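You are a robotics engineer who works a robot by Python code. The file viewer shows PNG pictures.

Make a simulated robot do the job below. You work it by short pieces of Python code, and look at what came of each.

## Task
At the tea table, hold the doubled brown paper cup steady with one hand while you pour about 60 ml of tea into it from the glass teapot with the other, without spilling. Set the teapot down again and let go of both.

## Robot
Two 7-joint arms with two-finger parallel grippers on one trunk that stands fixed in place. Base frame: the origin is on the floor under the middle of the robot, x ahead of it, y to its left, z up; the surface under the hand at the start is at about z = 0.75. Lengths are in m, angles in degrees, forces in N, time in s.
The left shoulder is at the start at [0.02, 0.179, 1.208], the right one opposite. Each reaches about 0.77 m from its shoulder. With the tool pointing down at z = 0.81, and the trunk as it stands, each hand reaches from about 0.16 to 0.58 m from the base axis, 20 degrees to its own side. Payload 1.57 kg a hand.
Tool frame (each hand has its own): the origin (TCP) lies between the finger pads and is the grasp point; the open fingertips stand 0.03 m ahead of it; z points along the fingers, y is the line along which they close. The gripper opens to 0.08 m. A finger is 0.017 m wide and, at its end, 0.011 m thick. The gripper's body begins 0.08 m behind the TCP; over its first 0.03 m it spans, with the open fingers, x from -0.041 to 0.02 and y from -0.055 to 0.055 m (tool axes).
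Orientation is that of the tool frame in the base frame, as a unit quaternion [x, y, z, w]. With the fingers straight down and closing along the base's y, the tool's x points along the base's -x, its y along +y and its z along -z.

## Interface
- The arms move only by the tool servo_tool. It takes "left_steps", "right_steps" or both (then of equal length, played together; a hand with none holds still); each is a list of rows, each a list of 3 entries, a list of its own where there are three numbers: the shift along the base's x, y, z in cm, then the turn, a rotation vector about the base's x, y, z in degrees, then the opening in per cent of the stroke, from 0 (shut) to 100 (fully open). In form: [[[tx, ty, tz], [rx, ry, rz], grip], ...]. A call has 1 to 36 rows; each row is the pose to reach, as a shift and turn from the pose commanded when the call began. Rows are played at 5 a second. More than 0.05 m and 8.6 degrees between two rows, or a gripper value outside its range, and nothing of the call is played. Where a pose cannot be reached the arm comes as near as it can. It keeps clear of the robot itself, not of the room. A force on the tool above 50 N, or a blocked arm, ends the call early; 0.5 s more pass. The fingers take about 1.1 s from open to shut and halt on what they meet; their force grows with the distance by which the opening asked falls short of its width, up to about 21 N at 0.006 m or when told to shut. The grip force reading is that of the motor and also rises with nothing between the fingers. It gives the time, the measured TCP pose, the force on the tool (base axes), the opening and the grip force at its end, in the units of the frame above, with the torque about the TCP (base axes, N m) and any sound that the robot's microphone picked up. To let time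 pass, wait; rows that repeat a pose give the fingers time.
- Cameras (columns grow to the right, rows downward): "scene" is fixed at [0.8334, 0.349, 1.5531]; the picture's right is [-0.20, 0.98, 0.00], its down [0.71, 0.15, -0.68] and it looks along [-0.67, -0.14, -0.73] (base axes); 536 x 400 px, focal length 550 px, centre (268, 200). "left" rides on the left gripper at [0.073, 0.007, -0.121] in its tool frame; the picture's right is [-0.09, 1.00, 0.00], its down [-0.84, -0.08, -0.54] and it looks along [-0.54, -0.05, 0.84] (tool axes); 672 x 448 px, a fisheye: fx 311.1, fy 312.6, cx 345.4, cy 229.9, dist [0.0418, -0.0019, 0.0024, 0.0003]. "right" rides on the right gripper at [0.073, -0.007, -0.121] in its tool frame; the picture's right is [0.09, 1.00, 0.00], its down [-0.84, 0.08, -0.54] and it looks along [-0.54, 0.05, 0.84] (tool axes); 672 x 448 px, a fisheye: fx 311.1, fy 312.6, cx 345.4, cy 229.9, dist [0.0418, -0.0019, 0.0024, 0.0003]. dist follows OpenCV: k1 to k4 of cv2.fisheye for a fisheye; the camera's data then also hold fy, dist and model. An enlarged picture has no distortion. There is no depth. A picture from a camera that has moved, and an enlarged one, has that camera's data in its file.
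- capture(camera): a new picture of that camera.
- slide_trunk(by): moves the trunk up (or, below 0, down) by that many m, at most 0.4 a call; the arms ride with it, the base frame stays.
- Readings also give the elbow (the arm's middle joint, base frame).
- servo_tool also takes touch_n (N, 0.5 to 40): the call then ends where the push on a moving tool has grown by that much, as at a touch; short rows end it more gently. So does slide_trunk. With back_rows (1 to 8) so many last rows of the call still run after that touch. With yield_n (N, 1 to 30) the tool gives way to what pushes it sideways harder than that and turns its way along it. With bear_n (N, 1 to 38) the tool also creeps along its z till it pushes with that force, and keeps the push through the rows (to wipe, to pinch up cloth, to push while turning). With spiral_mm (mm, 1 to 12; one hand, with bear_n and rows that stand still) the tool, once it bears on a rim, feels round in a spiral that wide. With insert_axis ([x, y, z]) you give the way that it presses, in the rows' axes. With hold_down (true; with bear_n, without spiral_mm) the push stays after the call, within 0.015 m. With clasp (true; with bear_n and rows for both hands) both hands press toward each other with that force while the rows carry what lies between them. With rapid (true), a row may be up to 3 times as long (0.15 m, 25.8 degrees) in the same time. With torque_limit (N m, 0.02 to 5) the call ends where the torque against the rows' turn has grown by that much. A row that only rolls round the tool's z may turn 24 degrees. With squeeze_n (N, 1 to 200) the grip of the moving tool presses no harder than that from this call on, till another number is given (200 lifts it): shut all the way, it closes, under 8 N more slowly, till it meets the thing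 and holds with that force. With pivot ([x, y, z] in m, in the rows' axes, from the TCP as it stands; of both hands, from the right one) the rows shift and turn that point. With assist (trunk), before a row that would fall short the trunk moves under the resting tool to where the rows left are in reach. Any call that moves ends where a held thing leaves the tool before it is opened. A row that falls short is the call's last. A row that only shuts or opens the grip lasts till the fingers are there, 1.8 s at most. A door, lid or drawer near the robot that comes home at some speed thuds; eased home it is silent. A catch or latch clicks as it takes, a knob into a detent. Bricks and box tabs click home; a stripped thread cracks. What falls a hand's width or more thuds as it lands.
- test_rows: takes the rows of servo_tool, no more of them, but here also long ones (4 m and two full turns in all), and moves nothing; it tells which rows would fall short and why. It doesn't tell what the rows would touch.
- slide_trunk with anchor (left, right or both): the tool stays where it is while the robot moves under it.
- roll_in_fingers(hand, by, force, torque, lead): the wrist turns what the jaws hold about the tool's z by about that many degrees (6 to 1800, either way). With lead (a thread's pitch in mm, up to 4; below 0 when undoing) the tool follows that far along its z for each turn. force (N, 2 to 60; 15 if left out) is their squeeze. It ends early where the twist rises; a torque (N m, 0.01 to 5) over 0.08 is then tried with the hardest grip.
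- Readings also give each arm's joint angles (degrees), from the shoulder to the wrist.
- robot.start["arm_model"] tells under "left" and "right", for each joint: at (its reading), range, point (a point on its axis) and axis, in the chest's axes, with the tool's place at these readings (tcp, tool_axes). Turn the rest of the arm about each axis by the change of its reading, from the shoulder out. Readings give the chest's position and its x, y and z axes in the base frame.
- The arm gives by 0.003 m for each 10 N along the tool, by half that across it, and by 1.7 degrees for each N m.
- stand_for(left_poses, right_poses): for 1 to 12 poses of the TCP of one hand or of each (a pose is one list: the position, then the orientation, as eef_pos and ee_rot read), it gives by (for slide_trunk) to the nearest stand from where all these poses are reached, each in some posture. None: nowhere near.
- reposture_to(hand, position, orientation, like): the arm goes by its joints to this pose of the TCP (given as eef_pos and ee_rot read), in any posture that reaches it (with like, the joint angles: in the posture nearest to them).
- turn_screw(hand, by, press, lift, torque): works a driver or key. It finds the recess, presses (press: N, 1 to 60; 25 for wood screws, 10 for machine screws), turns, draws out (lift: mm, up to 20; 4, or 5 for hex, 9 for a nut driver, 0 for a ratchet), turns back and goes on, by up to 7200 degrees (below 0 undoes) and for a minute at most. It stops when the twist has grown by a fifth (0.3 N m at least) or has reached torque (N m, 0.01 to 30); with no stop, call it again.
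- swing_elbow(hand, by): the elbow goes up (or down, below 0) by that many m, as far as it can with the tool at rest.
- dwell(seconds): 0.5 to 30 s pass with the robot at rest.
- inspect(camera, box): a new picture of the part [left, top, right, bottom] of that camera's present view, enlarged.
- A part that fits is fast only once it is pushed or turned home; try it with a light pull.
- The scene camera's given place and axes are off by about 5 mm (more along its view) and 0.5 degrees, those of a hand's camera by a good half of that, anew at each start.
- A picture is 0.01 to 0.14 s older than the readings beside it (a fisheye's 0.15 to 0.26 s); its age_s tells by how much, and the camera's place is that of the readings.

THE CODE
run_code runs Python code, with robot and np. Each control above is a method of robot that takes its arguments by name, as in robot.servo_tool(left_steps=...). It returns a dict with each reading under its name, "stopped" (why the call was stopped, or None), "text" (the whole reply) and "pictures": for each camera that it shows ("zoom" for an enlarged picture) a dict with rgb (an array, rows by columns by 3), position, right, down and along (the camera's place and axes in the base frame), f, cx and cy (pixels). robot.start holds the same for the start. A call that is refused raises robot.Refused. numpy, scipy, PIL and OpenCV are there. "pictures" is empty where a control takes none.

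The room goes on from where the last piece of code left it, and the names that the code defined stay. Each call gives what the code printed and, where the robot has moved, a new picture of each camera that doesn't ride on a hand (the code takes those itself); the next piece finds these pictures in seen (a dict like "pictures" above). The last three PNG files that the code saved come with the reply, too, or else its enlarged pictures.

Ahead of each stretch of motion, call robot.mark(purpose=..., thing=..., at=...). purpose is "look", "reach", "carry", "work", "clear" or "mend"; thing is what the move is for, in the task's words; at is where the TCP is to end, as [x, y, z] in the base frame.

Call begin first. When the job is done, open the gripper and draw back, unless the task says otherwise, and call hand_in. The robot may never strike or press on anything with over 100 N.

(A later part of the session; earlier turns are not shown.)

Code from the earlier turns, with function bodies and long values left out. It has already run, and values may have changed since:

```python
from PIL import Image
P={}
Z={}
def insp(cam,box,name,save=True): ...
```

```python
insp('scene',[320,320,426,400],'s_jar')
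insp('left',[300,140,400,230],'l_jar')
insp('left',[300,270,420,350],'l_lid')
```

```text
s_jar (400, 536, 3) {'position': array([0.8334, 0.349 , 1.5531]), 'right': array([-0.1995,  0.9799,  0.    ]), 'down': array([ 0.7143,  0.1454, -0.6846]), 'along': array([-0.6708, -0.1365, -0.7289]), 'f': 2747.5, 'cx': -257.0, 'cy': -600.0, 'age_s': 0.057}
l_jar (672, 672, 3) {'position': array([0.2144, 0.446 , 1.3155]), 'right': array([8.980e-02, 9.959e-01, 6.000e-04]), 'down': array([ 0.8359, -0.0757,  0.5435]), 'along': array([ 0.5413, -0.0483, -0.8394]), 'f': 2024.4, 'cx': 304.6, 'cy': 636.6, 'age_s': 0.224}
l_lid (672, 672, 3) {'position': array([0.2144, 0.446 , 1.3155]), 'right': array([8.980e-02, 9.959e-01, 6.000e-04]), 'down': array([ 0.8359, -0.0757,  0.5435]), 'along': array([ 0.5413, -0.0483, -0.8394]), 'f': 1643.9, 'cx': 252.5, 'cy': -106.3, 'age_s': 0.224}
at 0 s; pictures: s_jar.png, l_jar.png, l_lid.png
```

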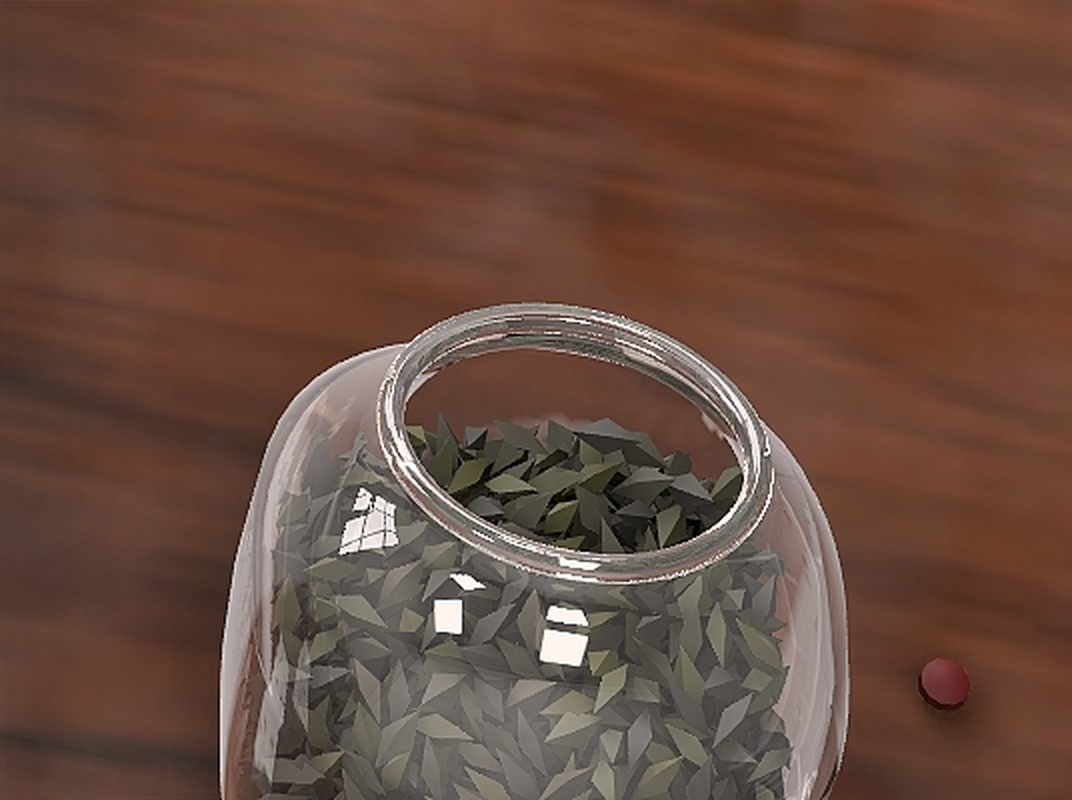

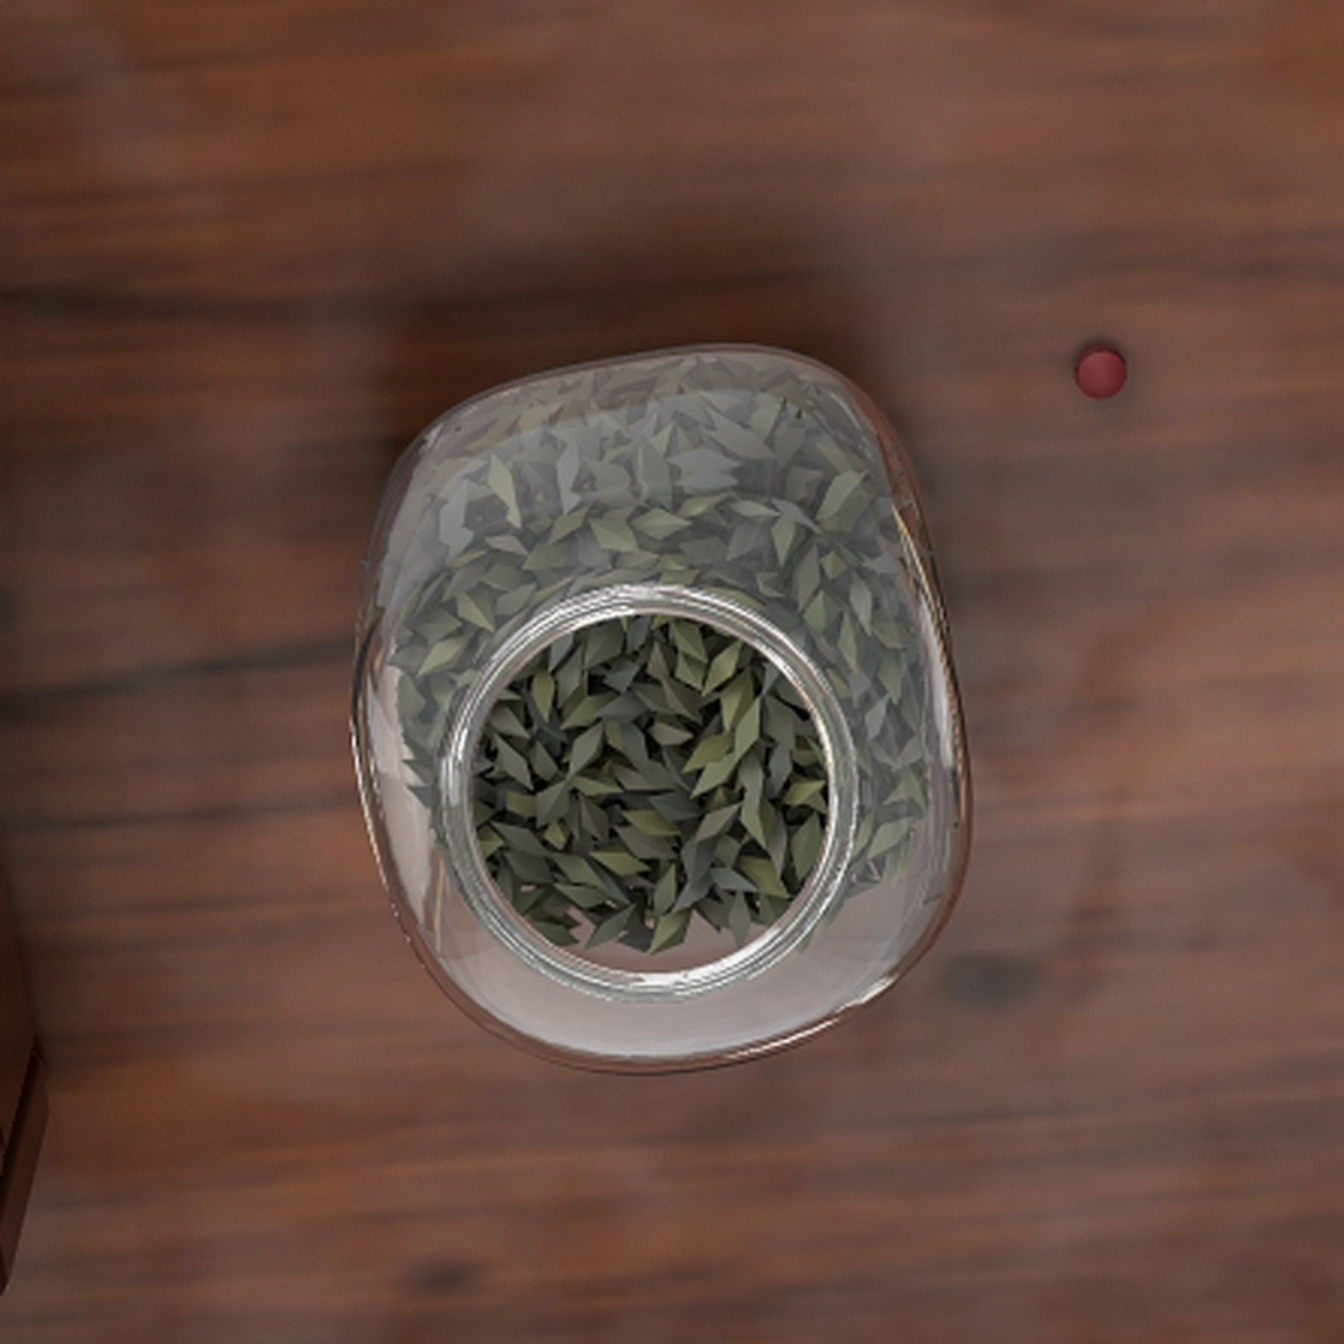

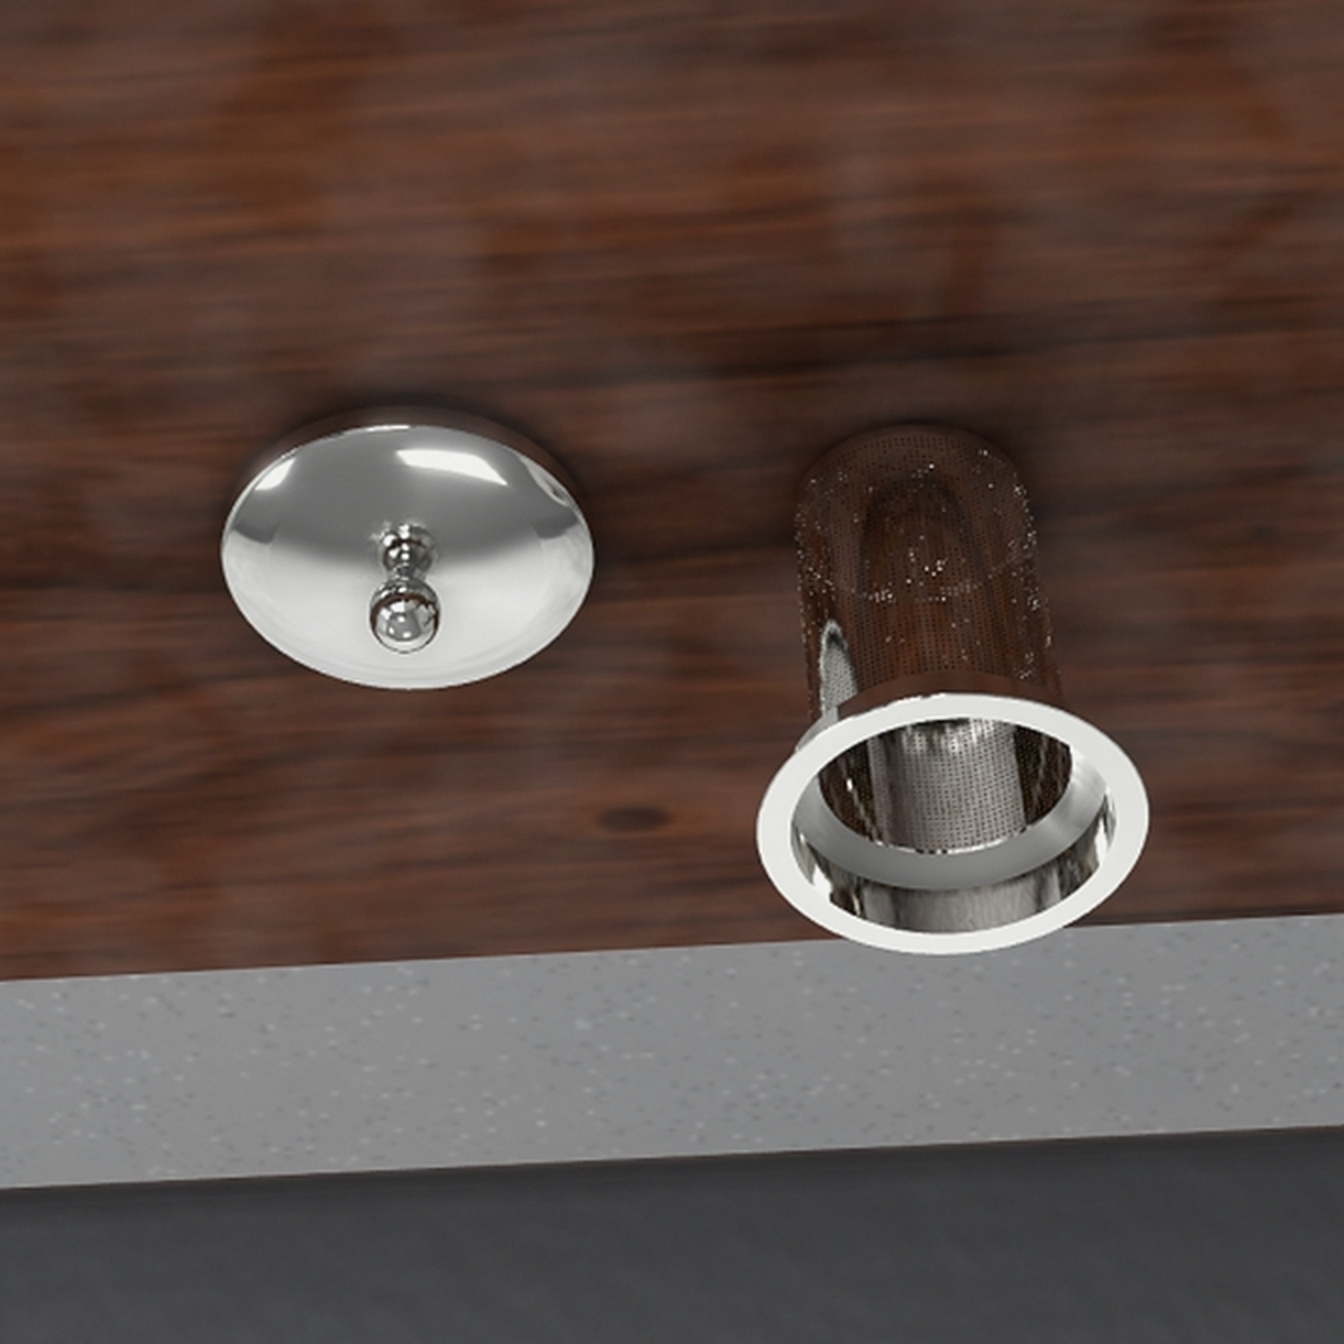

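```python
import cv2
from scipy.spatial.transform import Rotation as Ro
from scipy.optimize import least_squares
np.set_printoptions(precision=4,suppress=True,linewidth=160)
def ray(p,u,v,s=2):
    u=u/s;v=v/s
    if p.get('model')=='fisheye':
        K=np.array([[p['f'],0,p['cx']],[0,p['fy'],p['cy']],[0,0,1.]])
        x,y=cv2.fisheye.undistortPoints(np.array([[[u,v]]],float),K,np.array(p['dist'],float))[0,0]
    else:
        x=(u-p['cx'])/p['f'];y=(v-p['cy'])/p['f']
    d=p['along']+x*p['right']+y*p['down']
    return np.array(p['position']),d/np.linalg.norm(d)
def proj(p,X,s=2):
    X=np.atleast_2d(X)-p['position']
    c=np.stack([X@p['right'],X@p['down'],X@p['along']],1)
    if p.get('model')=='fisheye':
        r=np.hypot(c[:,0],c[:,1]);th=np.arctan2(r,c[:,2]);k=p['dist']
        td=th*(1+k[0]*th**2+k[1]*th**4+k[2]*th**6+k[3]*th**8)
        return s*np.stack([p['cx']+p['f']*td*c[:,0]/r,p['cy']+p['fy']*td*c[:,1]/r],1)
    return s*np.stack([p['cx']+p['f']*c[:,0]/c[:,2],p['cy']+p['f']*c[:,1]/c[:,2]],1)
def onz(p,u,v,z,s=2):
    o,d=ray(p,u,v,s);return o+d*(z-o[2])/d[2]
def tri(obs):
    A=np.zeros((3,3));b=np.zeros(3);R=[]
    for n,u,v in obs:
        o,d=ray(Z[n],u,v);M=np.eye(3)-np.outer(d,d);A+=M;b+=M@o;R.append((o,M))
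    X=np.linalg.solve(A,b)
    return X,[round(1000*np.linalg.norm(M@(X-o)),1) for o,M in R]
Z['s0']=P['scene'];Z['l0']=P['left'];Z['r0']=P['right']
F={'knot':[('s_pot',202,403),('l_pot',190,440),('r_pot',338,935)],
'knot2':[('s_pot',1025,660),('l0',854,94),('r_pot',661,1074)],
'bead':[('s_jar',944,682),('l_jar',1101,372)],
'spout':[('s_pot',385,118),('l_pot',298,380),('r_pot',655,857)],
'sticktop':[('s_cup',925,191),('r_cup',1180,1022),('l_cup',988,1080)],
'holdbase_nl':[('s_cup',948,447),('r_cup',836,512),('l_cup',1160,347)],
'holdbase_nr':[('r_cup',503,479),('l_cup',763,376)],
'holdtop_nr':[('s_cup',607,149),('r_cup',728,685)],
'holdtop_fr':[('s_cup',530,420),('r_cup',625,978)],
'holdtop_fl':[('s_cup',853,482),('r_cup',912,1000),('l_cup',1070,990)],
'traynl':[('s0',636,534),('l0',553,182),('r0',1056,95)],
'traynr':[('s0',155,454),('l0',167,276),('r0',514,17)],
'trayfr':[('s0',0,718),('l0',252,484),('r0',513,334)],
'jartop':[('s_jar',577,440),('l_jar',648,795)],
'knot3':[('l_jar',995,978),('r_cup',1180,850)],
}
for k,o in F.items(): print(k,*tri(o))
```

```text
knot [0.1795 0.3836 0.7471] [np.float64(5.8), np.float64(2.4), np.float64(6.9)]
knot2 [0.2163 0.5867 0.7461] [np.float64(6.7), np.float64(3.6), np.float64(8.6)]
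bead [0.4316 0.4968 0.745 ] [np.float64(2.4), np.float64(2.4)]
spout [0.1814 0.4129 0.8663] [np.float64(6.8), np.float64(1.9), np.float64(7.6)]
sticktop [0.4749 0.3049 0.982 ] [np.float64(5.1), np.float64(5.3), np.float64(0.4)]
holdbase_nl [0.4309 0.308  0.8073] [np.float64(5.6), np.float64(5.6), np.float64(1.4)]
holdbase_nr [0.4278 0.2302 0.8109] [np.float64(1.6), np.float64(1.6)]
holdtop_nr [0.4404 0.236  0.9206] [np.float64(5.2), np.float64(5.2)]
holdtop_fr [0.5026 0.2363 0.922 ] [np.float64(5.4), np.float64(5.4)]
holdtop_fl [0.5026 0.2983 0.9219] [np.float64(5.3), np.float64(5.5), np.float64(0.7)]
traynl [0.2704 0.3266 0.7987] [np.float64(6.1), np.float64(2.0), np.float64(4.9)]
traynr [ 0.2716 -0.1109  0.7966] [np.float64(4.8), np.float64(2.5), np.float64(4.0)]
trayfr [ 0.5352 -0.1104  0.7998] [np.float64(5.0), np.float64(1.4), np.float64(3.9)]
jartop [0.4505 0.4286 0.834 ] [np.float64(1.5), np.float64(1.5)]
knot3 [0.523  0.4785 0.7556] [np.float64(2.6), np.float64(2.6)]
at 0 s; pictures: none, as the robot has not moved
```

```python
insp('scene',[376,0,536,120],'s_lf')
insp('scene',[0,0,190,142],'s_rf')
insp('left',[190,120,490,400],'l_f')
```

```text
s_lf (400, 536, 3) {'position': array([0.8334, 0.349 , 1.5531]), 'right': array([-0.1995,  0.9799,  0.    ]), 'down': array([ 0.7143,  0.1454, -0.6846]), 'along': array([-0.6708, -0.1365, -0.7289]), 'f': 1831.7, 'cx': -357.3, 'cy': 666.7, 'age_s': 0.057}
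s_rf (400, 536, 3) {'position': array([0.8334, 0.349 , 1.5531]), 'right': array([-0.1995,  0.9799,  0.    ]), 'down': array([ 0.7143,  0.1454, -0.6846]), 'along': array([-0.6708, -0.1365, -0.7289]), 'f': 1547.9, 'cx': 754.9, 'cy': 563.4, 'age_s': 0.057}
l_f (672, 672, 3) {'position': array([0.2144, 0.446 , 1.3155]), 'right': array([0.0898, 0.9959, 0.0006]), 'down': array([ 0.8359, -0.0757,  0.5435]), 'along': array([ 0.5413, -0.0483, -0.8394]), 'f': 586.9, 'cx': 349.8, 'cy': 261.2, 'age_s': 0.224}
at 0 s; pictures: s_lf.png, s_rf.png, l_f.png
```

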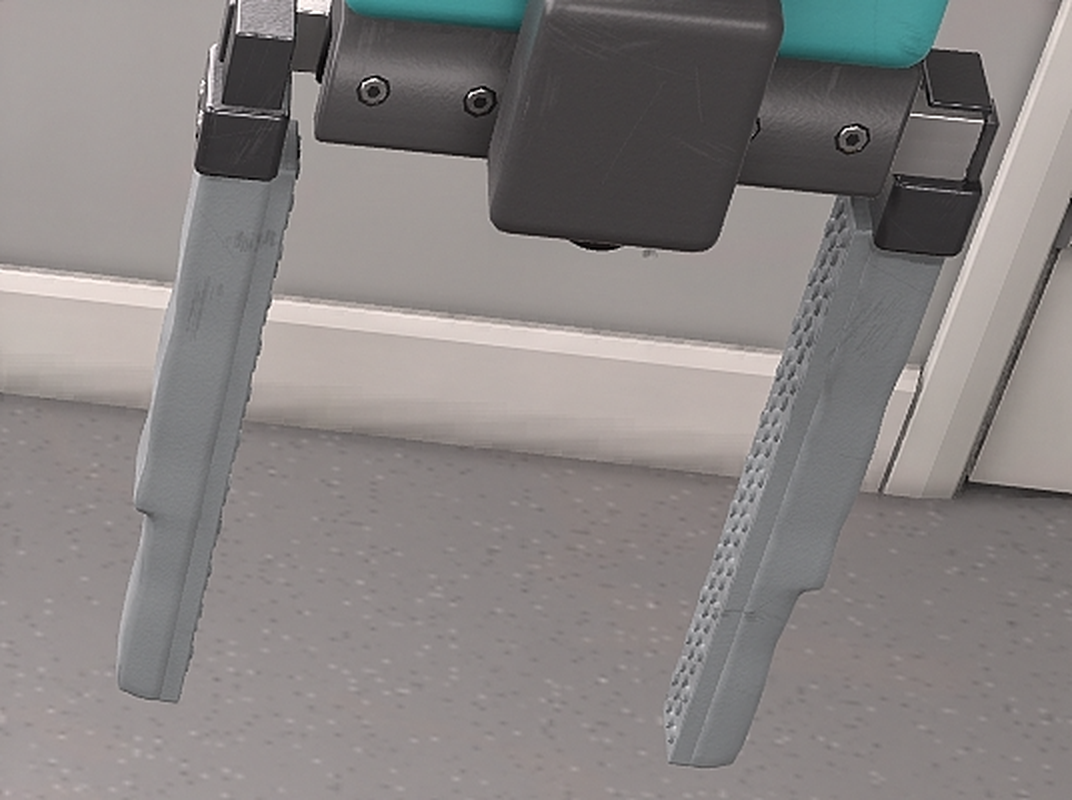

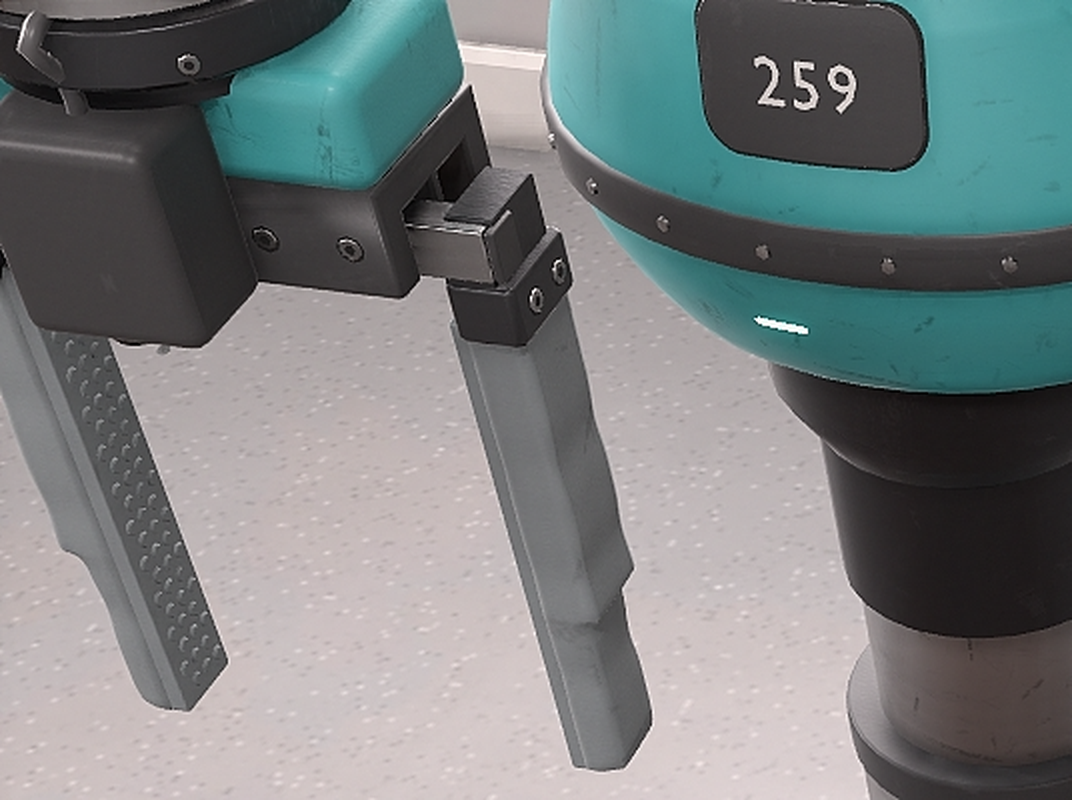

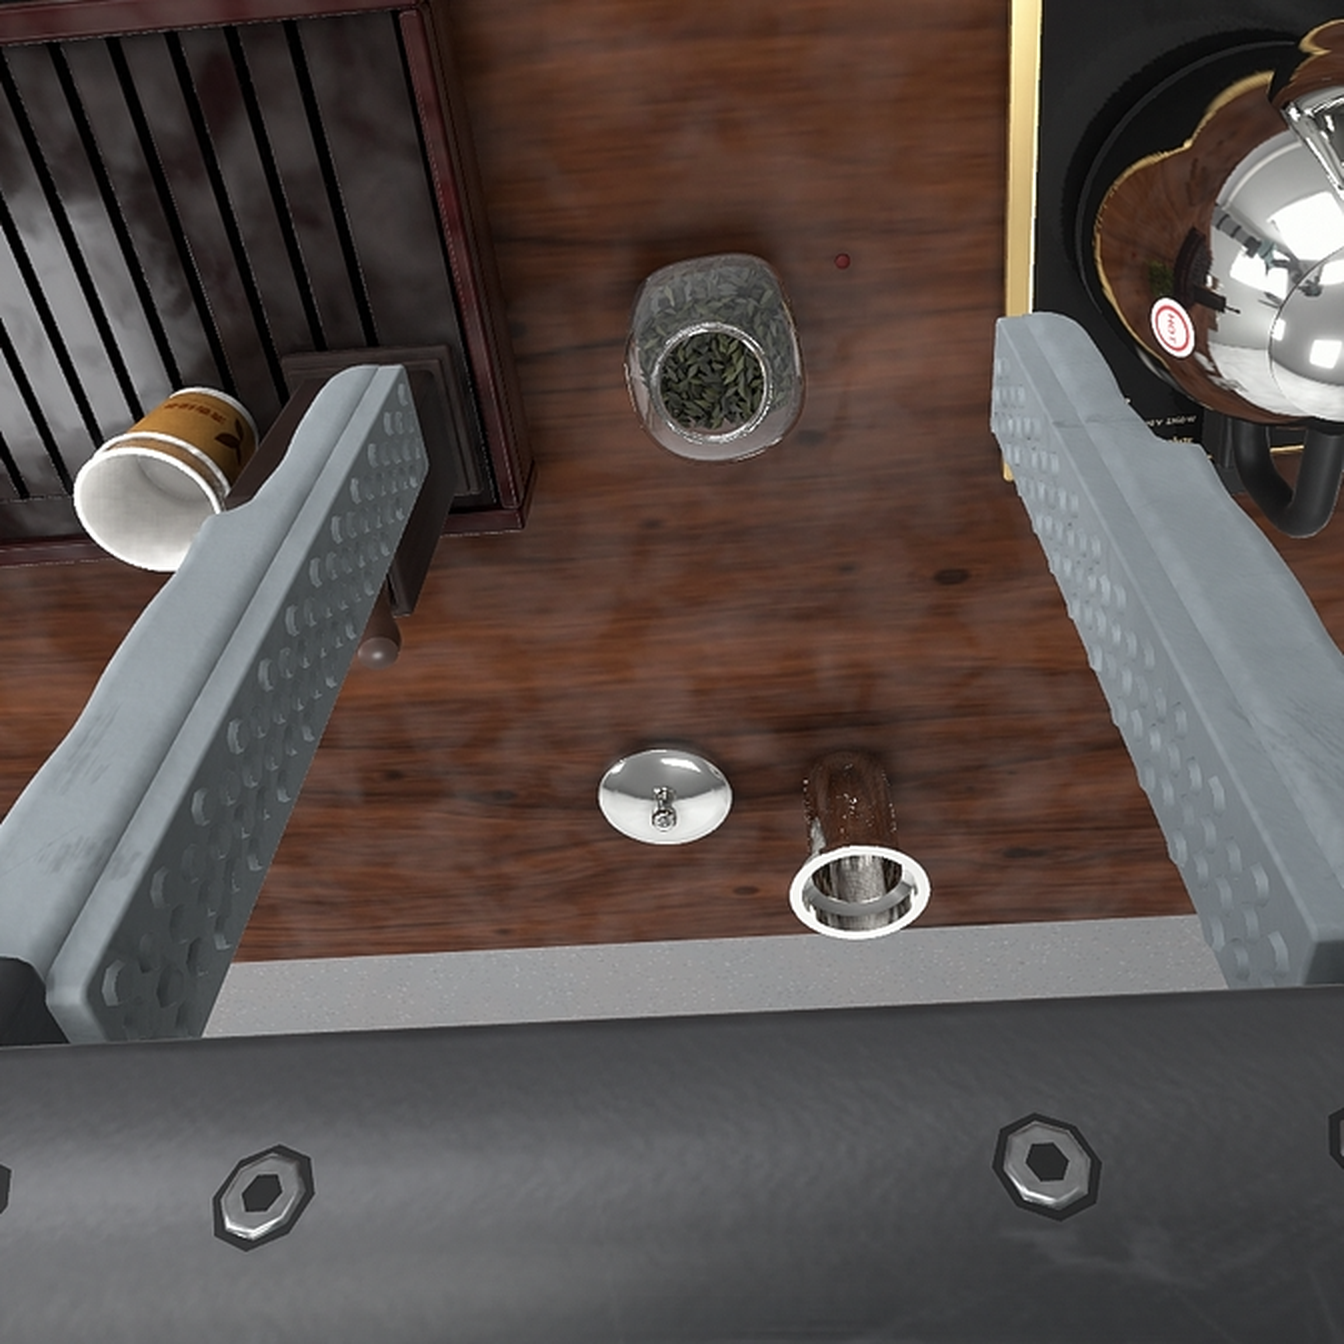

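```python
insp('right',[190,120,490,400],'r_f')
S0=robot.start
def pose(r,h): return np.array(r[h+'_eef_pos']),Ro.from_quat(r[h+'_ee_rot']).as_matrix()
for h,names in [('left',['l_f','s_lf']),('right',['r_f','s_rf'])]:
    p,R=pose(S0,h)
    pts=np.array([[sx*.0085,sy*.04,.03] for sy in(-1,1) for sx in (1,-1)])
    for n in names: print(n,proj(Z[n],p+pts@R.T).round(0).tolist())
    c=Z[names[0]]
    print(h,R.T@(c['position']-p),R.T@c['right'],R.T@c['down'],R.T@c['along'])
insp('left',[400,60,620,260],'l_ket')
insp('right',[540,60,672,240],'r_ket')
```

```text
r_f (672, 672, 3) {'position': array([0.3261, 0.032 , 1.3064]), 'right': array([-0.0924,  0.9957,  0.0007]), 'down': array([0.8369, 0.0773, 0.5418]), 'along': array([ 0.5394,  0.0506, -0.8405]), 'f': 586.9, 'cx': 349.8, 'cy': 261.2, 'age_s': 0.179}
l_f [[420.0, 358.0], [445.0, 463.0], [993.0, 310.0], [988.0, 419.0]]
s_lf [[195.0, 649.0], [192.0, 707.0], [663.0, 703.0], [668.0, 763.0]]
left [ 0.0747  0.0059 -0.1213] [-0.0918  0.9957  0.0016] [-0.8368 -0.0763 -0.542 ] [-0.5395 -0.0511  0.8404]
r_f [[414.0, 294.0], [419.0, 404.0], [987.0, 344.0], [961.0, 449.0]]
s_rf [[269.0, 670.0], [230.0, 721.0], [636.0, 719.0], [602.0, 773.0]]
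right [ 0.0729 -0.0067 -0.1226] [ 0.0924  0.9957 -0.0007] [-0.8369  0.0773 -0.5418] [-0.5394  0.0506  0.8405]
l_ket (672, 672, 3) {'position': array([0.2144, 0.446 , 1.3155]), 'right': array([0.0898, 0.9959, 0.0006]), 'down': array([ 0.8359, -0.0757,  0.5435]), 'along': array([ 0.5413, -0.0483, -0.8394]), 'f': 592.9, 'cx': -105.3, 'cy': 537.6, 'age_s': 0.224}
r_ket (672, 672, 3) {'position': array([0.3261, 0.032 , 1.3064]), 'right': array([-0.0924,  0.9957,  0.0007]), 'down': array([0.8369, 0.0773, 0.5418]), 'along': array([ 0.5394,  0.0506, -0.8405]), 'f': 306.4, 'cx': 14.8, 'cy': 656.9, 'age_s': 0.179}
at 0 s; pictures: r_f.png, l_ket.png, r_ket.png
```

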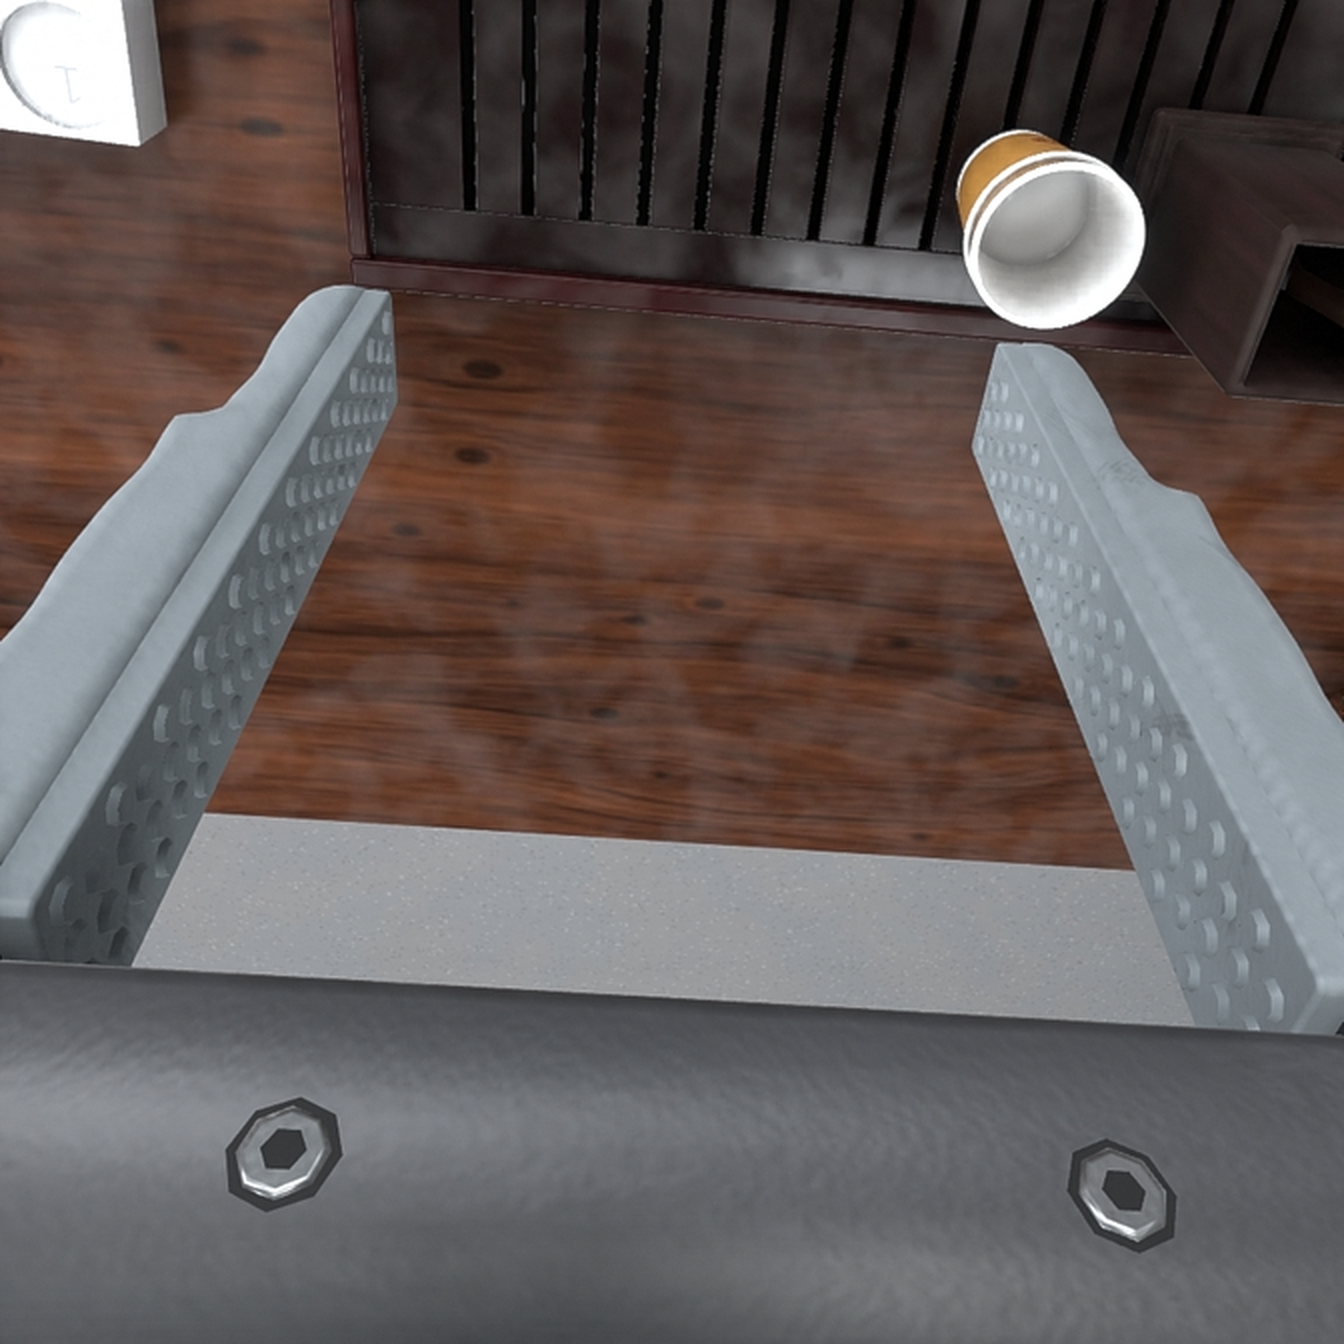

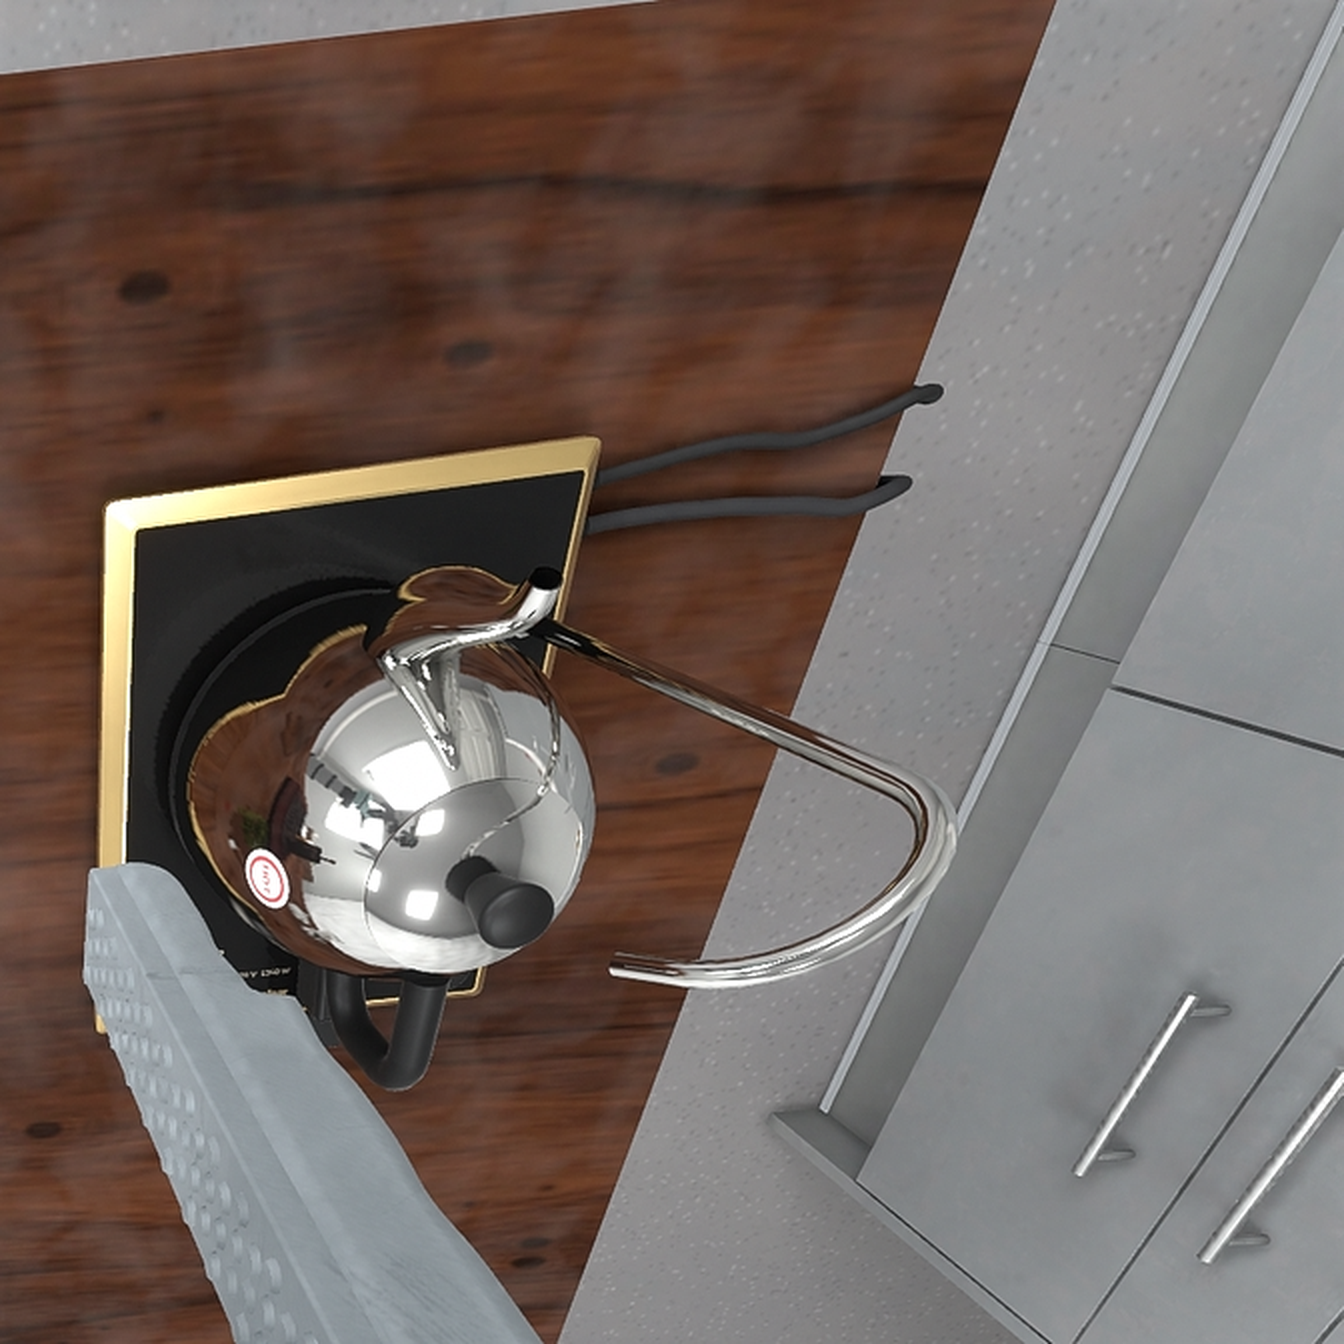

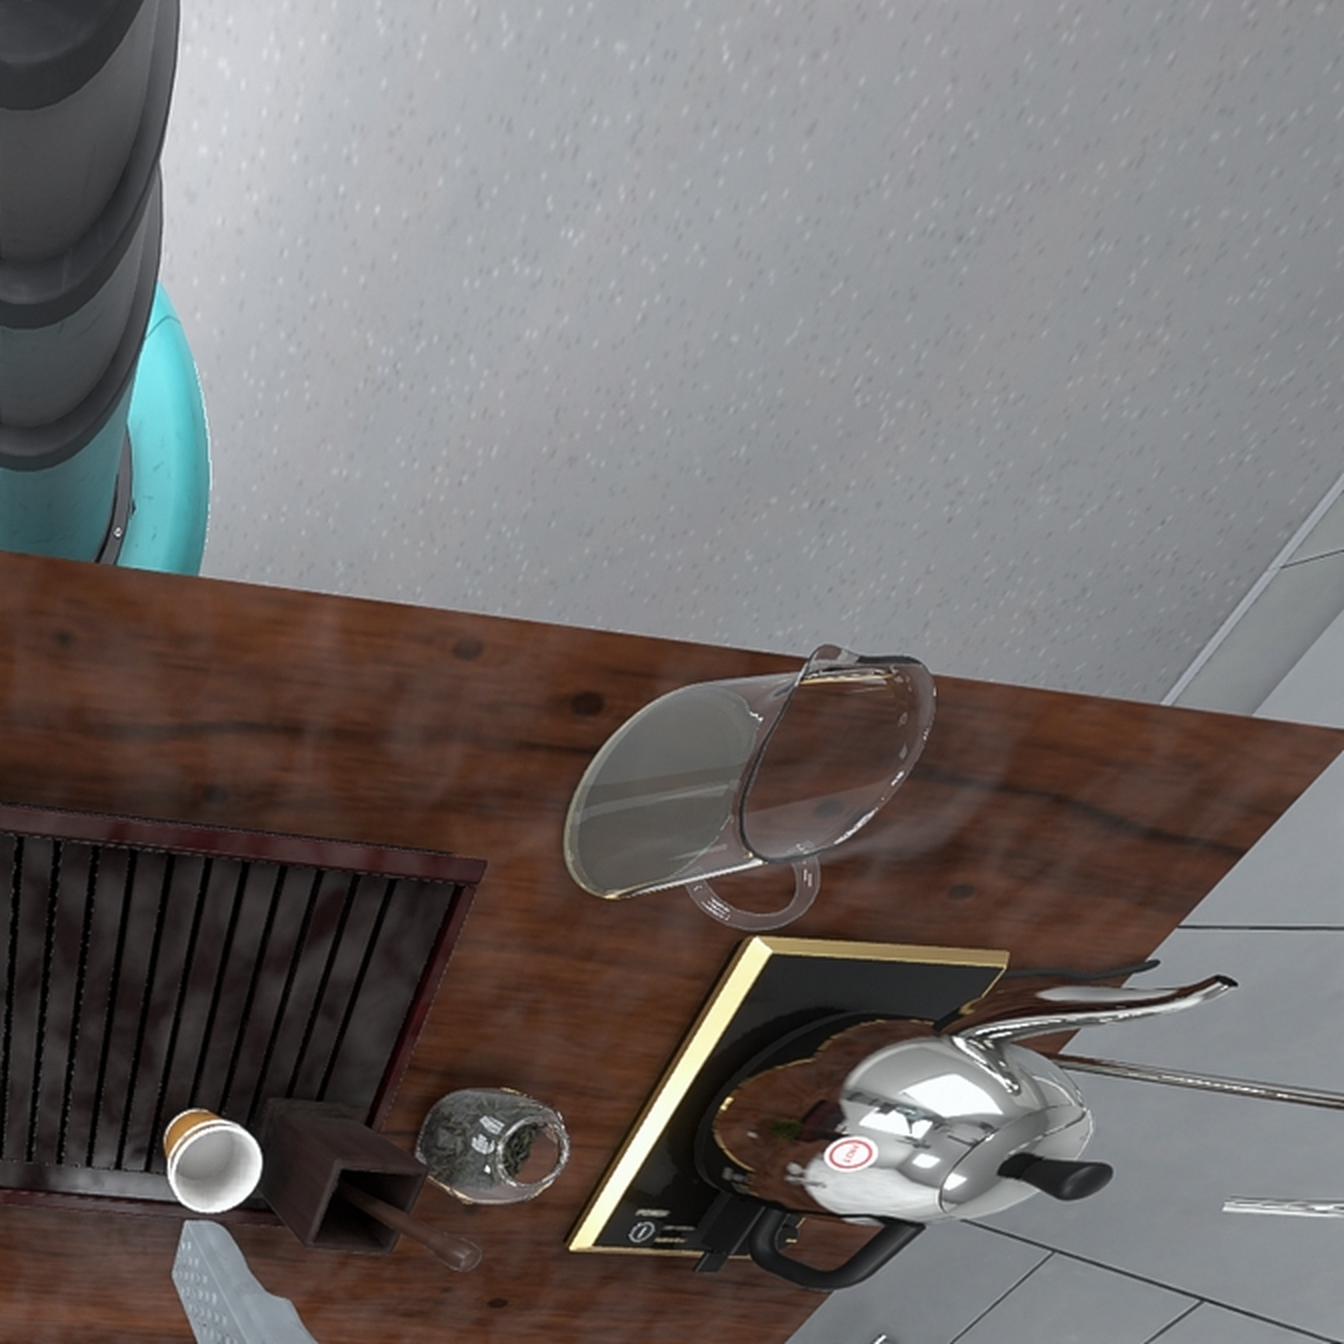

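```python
CAMS=['s','l','r']
COR={c:np.zeros(6) for c in CAMS}
def corr(p,c):
    B=np.stack([p['right'],p['down'],p['along']],1)
    B2=B@Ro.from_rotvec(c[3:]).as_matrix()
    q=dict(p);q['position']=p['position']+B@c[:3];q['right'],q['down'],q['along']=B2.T
    return q
def C(n): return corr(Z[n],COR[n[0]])
F.update({'ketc':[('s0',929,635),('l_ket',106,502),('r_ket',749,937)],
 'hot':[('s0',1048,711),('l_ket',267,878),('r_ket',847,1154)],
 'knot4':[('l_ket',470,353),('r_ket',962,891)],
 'knot5':[('l_f',950,577),('r_cup',1270,1165)],
 'ketspout':[('l_ket',544,579),('r_ket',1227,982)],
 'tap':[('l_ket',613,965),('r_ket',1226,1205)],
 'knob':[('l_ket',516,915),('r_ket',1085,1180)],
 'knot6':[('s0',615,471),('l0',509,64),('r_pot',181,860)],
})
TABLE=['knot','knot2','knot3','knot4','knot5','knot6']
TP={'left':(np.array([0.2886,0.4398,1.1946]),np.array([[-1,-.002,-.0015],[-.002,1,.001],[.0015,.001,-1]]).T),
    'right':(np.array([0.3991,0.0383,1.1845]),np.diag([-1,1,-1.]))}
TIP=[('l_f','left',1,-1,403,366),('l_f','left',-1,-1,429,465),('l_f','left',1,1,997,318),('l_f','left',-1,1,991,428),
('r_f','right',1,-1,390,291),('r_f','right',-1,-1,398,398),('r_f','right',1,1,997,343),('r_f','right',-1,1,971,448),
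('s_lf','left',-1,-1,178,702),('s_lf','left',-1,1,671,764),('s_lf','left',1,1,664,718),
('s_rf','right',-1,-1,190,711),('s_rf','right',1,-1,228,662),('s_rf','right',-1,1,574,767)]
keys=list(F)
X0=np.array([tri(F[k])[0] for k in keys])
def angres(p,X,u,v):
    o,d=ray(p,u,v);w=X-o;L=np.linalg.norm(w);return (w/L-d),L
def res(x):
    cs={c:x[6*i:6*i+6] for i,c in enumerate(CAMS)};g=x[18:22];X=x[22:].reshape(-1,3);r=[]
    r+=list(cs['s']/np.array([.005,.005,.008,.007,.007,.007]))
    for c in 'lr': r+=list(cs[c]/np.array([.0025,.0025,.004,.004,.004,.004]))
    r+=list((g-np.array([.0085,.041,.03,.75]))/np.array([.0005,.001,.001,.005]))
    cc={n:corr(Z[n],cs[n[0]]) for n in Z}
    for k,Xk in zip(keys,X):
        for n,u,v in F[k]:
            e,L=angres(cc[n],Xk,u,v);r+=list(e*L/.001)
        if k in TABLE:r.append((Xk[2]-g[3])/.0003)
    for n,h,sx,sy,u,v in TIP:
        p,R=TP[h];e,L=angres(cc[n],p+R@(g[:3]*[sx,sy,1]),u,v);r+=list(e*L/(.0008 if n[0]=='s' else .0005))
    return np.array(r)
sol=least_squares(res,np.r_[np.zeros(18),.0085,.041,.03,.75,X0.ravel()],loss='soft_l1',x_scale=.001)
for i,c in enumerate(CAMS): COR[c]=sol.x[6*i:6*i+6];print(c,COR[c][:3]*1000,np.degrees(COR[c][3:]))
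print(sol.x[18:22])
def tri2(obs):
    A=np.zeros((3,3));b=np.zeros(3);R=[]
    for n,u,v in obs:
        o,d=ray(C(n),u,v);M=np.eye(3)-np.outer(d,d);A+=M;b+=M@o;R.append((o,M))
    X=np.linalg.solve(A,b)
    return X,[float(round(1000*np.linalg.norm(M@(X-o)),1)) for o,M in R]
for k in keys: print(k,*tri2(F[k]))
print(res(sol.x)[-42:].reshape(-1,3).round(1))
```

```text
s [ 3.4254 -0.3725  8.454 ] [ 0.1454  0.0365 -0.3773]
l [ 0.7144 -1.357   0.9937] [-0.0135 -0.1479 -0.4814]
r [ 0.853  -0.5395  5.1405] [-0.2824 -0.1785  0.0299]
[0.0081 0.0409 0.0296 0.7508]
knot [0.1816 0.3823 0.7509] [0.2, 0.2, 0.1]
knot2 [0.2172 0.5835 0.7493] [0.2, 0.8, 1.0]
bead [0.4272 0.4963 0.7526] [0.1, 0.1]
spout [0.1831 0.4116 0.8678] [1.4, 0.2, 1.3]
sticktop [0.4742 0.3053 0.9828] [0.2, 0.2, 0.0]
holdbase_nl [0.4304 0.308  0.8106] [0.5, 0.4, 0.5]
holdbase_nr [0.4307 0.2283 0.8093] [0.1, 0.1]
holdtop_nr [0.4404 0.237  0.9228] [0.2, 0.2]
holdtop_fr [0.5016 0.2373 0.9243] [0.3, 0.3]
holdtop_fl [0.5015 0.2988 0.9236] [0.4, 0.2, 0.5]
traynl [0.2716 0.3261 0.8018] [1.5, 1.9, 2.1]
traynr [ 0.2748 -0.1043  0.8048] [0.3, 0.2, 0.1]
trayfr [ 0.5337 -0.1037  0.8071] [0.4, 0.7, 0.8]
jartop [0.4463 0.4294 0.8401] [0.2, 0.2]
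knot3 [0.5272 0.4782 0.7492] [0.1, 0.1]
ketc [0.2934 0.5714 0.762 ] [1.5, 0.8, 0.8]
hot [0.4164 0.6143 0.881 ] [0.3, 0.4, 0.2]
knot4 [0.2521 0.7159 0.7517] [0.2, 0.2]
knot5 [0.6264 0.5561 0.7514] [0.1, 0.1]
ketspout [0.3009 0.6634 0.9347] [0.3, 0.3]
tap [0.3995 0.6768 0.9964] [0.3, 0.3]
knob [0.4039 0.6721 0.9507] [0.2, 0.2]
knot6 [0.1651 0.2927 0.7525] [0.8, 0.7, 0.8]
[[-0.1  0.4 -0.2]
 [ 0.2 -0.   0.1]
 [ 0.4 -0.1  0.2]
 [-0.7  0.1 -0.4]
 [ 0.   0.2 -0. ]
 [ 0.5 -0.3  0.4]
 [-0.1  0.3  0. ]
 [-0.4  0.3 -0.1]
 [ 0.7  0.  -0.9]
 [ 0.5 -0.3 -0.8]
 [-0.9 -0.3  1.1]
 [ 0.1 -0.3  0.1]
 [-0.2 -0.   0.2]
 [-0.1 -0.   0.1]]
at 0 s; pictures: none, as the robot has not moved
```

```python
def fitcirc(obs,x0,zfix=None):
    def f(x):
        r=[]
        z=x[2] if zfix is None else zfix
        for n,pts in obs.items():
            for u,v in pts:
                X=onz(C(n),u,v,z);r.append(np.hypot(*(X[:2]-x[:2]))-x[3])
        return np.array(r)*1000
    s=least_squares(f,x0,x_scale=.001)
    if zfix is not None:s.x[2]=zfix
    return s.x,float(np.sqrt(np.mean(s.fun**2)).round(2))
print('pot rim',fitcirc({'s_pot':[(745,290),(728,355),(680,400),(590,422),(520,415),(440,378),(385,318),(690,190),(620,148)],
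 'l_pot':[(880,680),(850,840),(760,955),(610,1018),(470,985),(360,870),(322,760),(700,372),(810,470),(865,590)],
 'r_pot':[(803,925),(785,1000),(735,1075),(670,1125),(595,1146),(548,1115),(541,1075),(560,1010)]},[.215,.445,.86,.04]))
print('pot belly',fitcirc({'l_pot':[(590,302),(720,335),(830,440),(898,650),(870,800),(282,670),(305,810),(470,335),(380,930)],
 's_pot':[(237,540),(260,630),(330,705),(420,752),(510,765),(600,745)],'r_pot':[(308,1125),(325,1050),(375,975),(440,922),(330,1180)]},[.215,.445,.76,.05]))
print('liquid',fitcirc({'s_pot':[(300,640),(370,695),(450,723),(550,727),(620,705),(697,590),(660,480),(450,368),(380,378),(310,415)],'r_pot':[(500,913),(545,930),(520,1105),(470,1155),(410,1178)]},[.215,.445,.77,.05]))
print('cup rim',fitcirc({'s_cup':[(145,345),(175,260),(240,212),(320,197),(400,219),(450,275),(461,330),(425,415),(360,465),(290,478),(220,465),(165,410)],
 'r_cup':[(482,695),(455,620),(410,582),(350,572),(280,590),(215,650),(178,735),(205,820),(300,863),(400,830),(460,765)],
 'l_cup':[(269,715),(295,640),(360,600),(420,592),(520,620),(595,690),(620,740),(490,885),(400,868),(310,800)]},[.47,.185,.87,.035]))
print('cup rim2',fitcirc({'s_cup':[(200,482),(250,508),(305,514),(380,492),(440,440),(463,380)],
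 'r_cup':[(165,720),(185,650),(250,580),(330,553),(380,560)],
 'l_cup':[(335,592),(380,565),(450,556),(540,583),(610,650),(637,700)]},[.47,.185,.86,.035]))
print('cup foot',fitcirc({'s_cup':[(240,578),(280,604),(325,612),(380,597),(425,558),(442,520)],
 'r_cup':[(153,625),(170,575),(215,532),(260,517),(305,524)],
 'l_cup':[(510,464),(565,450),(630,469),(685,515),(706,570)]},[.47,.185,.805,.025]))
```

```text
pot rim (array([0.2252, 0.4504, 0.871 , 0.042 ]), 0.97)
pot belly (array([0.2251, 0.4502, 0.7601, 0.0561]), 0.45)
liquid (array([0.2248, 0.4499, 0.7681, 0.0528]), 0.92)
cup rim (array([0.4689, 0.179 , 0.8789, 0.032 ]), 0.55)
cup rim2 (array([0.4693, 0.1788, 0.8647, 0.0318]), 0.43)
cup foot (array([0.4693, 0.1789, 0.8054, 0.0241]), 0.38)
at 0 s; pictures: none, as the robot has not moved
```

```python
PC=np.array([.2251,.4502]);ZT=.7508
he=onz(C('l_pot'),965,1098,.815);print('handle end',he,np.degrees(np.arctan2(*(he[:2]-PC)[::-1])),np.hypot(*(he[:2]-PC)))
sp=onz(C('l_pot'),298,380,.869);print('spout',sp,np.degrees(np.arctan2(*(sp[:2]-PC)[::-1])),np.hypot(*(sp[:2]-PC)))
print('tube',np.linalg.norm(onz(C('l_pot'),939,1098,.815)-onz(C('l_pot'),992,1098,.815)))
AZ=np.arctan2(*(he[:2]-sp[:2])[::-1]);print(np.degrees(AZ))
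insp('scene',[370,245,459,311],'s_h',False)
insp('right',[580,50,640,100],'r_h',False)
def rect(n,o,a,b,ra,rb,s=8000,grid=.01):
    A=np.arange(ra[0],ra[1],1/s);B=np.arange(rb[1],rb[0],-1/s)
    AA,BB=np.meshgrid(A,B);X=o+AA.reshape(-1,1)*a+BB.reshape(-1,1)*b
    uv=(proj(C(n),X,1)-.5).astype(np.float32).reshape(*AA.shape,2)
    im=cv2.remap(np.ascontiguousarray(Z[n]['rgb']),uv[...,0],uv[...,1],cv2.INTER_CUBIC).copy()
    ov=im.copy()
    for x in np.arange(np.ceil(ra[0]/grid)*grid,ra[1],grid):
        u=int((x-ra[0])*s);cv2.line(ov,(u,0),(u,im.shape[0]),(0,255,0),1);cv2.putText(im,'%d'%round(x*1000),(u+2,14),0,.45,(255,255,0),1)
    for y in np.arange(np.ceil(rb[0]/grid)*grid,rb[1],grid):
        v=int((rb[1]-y)*s);cv2.line(ov,(0,v),(im.shape[1],v),(0,255,0),1);cv2.putText(im,'%d'%round(y*1000),(2,v-2),0,.45,(255,255,0),1)
    return cv2.addWeighted(im,.75,ov,.25,0)
hd=np.array([np.cos(AZ),np.sin(AZ),0]);ez=np.array([0,0,1.])
ims=[rect(n,np.r_[PC,ZT],hd,ez,(.03,.105),(0,.13)) for n in ['s_h','r_h']]
Image.fromarray(np.hstack(ims)).save('h.png')
ims=[rect(n,np.r_[PC,ZT],hd,ez,(-.08,-.01),(0.04,.14)) for n in ['s_pot','r_pot']]
Image.fromarray(np.hstack(ims)).save('h2.png')
```

```text
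handle end [0.2912 0.5117 0.815 ] 42.930334782859276 0.09024589166861831
spout [0.1829 0.4117 0.869 ] -137.64016093865425 0.05710548908997139
tube 0.009417806806916538
42.70924175419775
s_h (400, 536, 3) {'position': array([0.8334, 0.349 , 1.5531]), 'right': array([-0.1995,  0.9799,  0.    ]), 'down': array([ 0.7143,  0.1454, -0.6846]), 'along': array([-0.6708, -0.1365, -0.7289]), 'f': 3309.3, 'cx': -614.3, 'cy': -269.8, 'age_s': 0.057}
r_h (672, 672, 3) {'position': array([0.3261, 0.032 , 1.3064]), 'right': array([-0.0924,  0.9957,  0.0007]), 'down': array([0.8369, 0.0773, 0.5418]), 'along': array([ 0.5394,  0.0506, -0.8405]), 'f': 1234.9, 'cx': -1198.5, 'cy': 1234.3, 'age_s': 0.179}
at 0 s; pictures: h.png, h2.png
```

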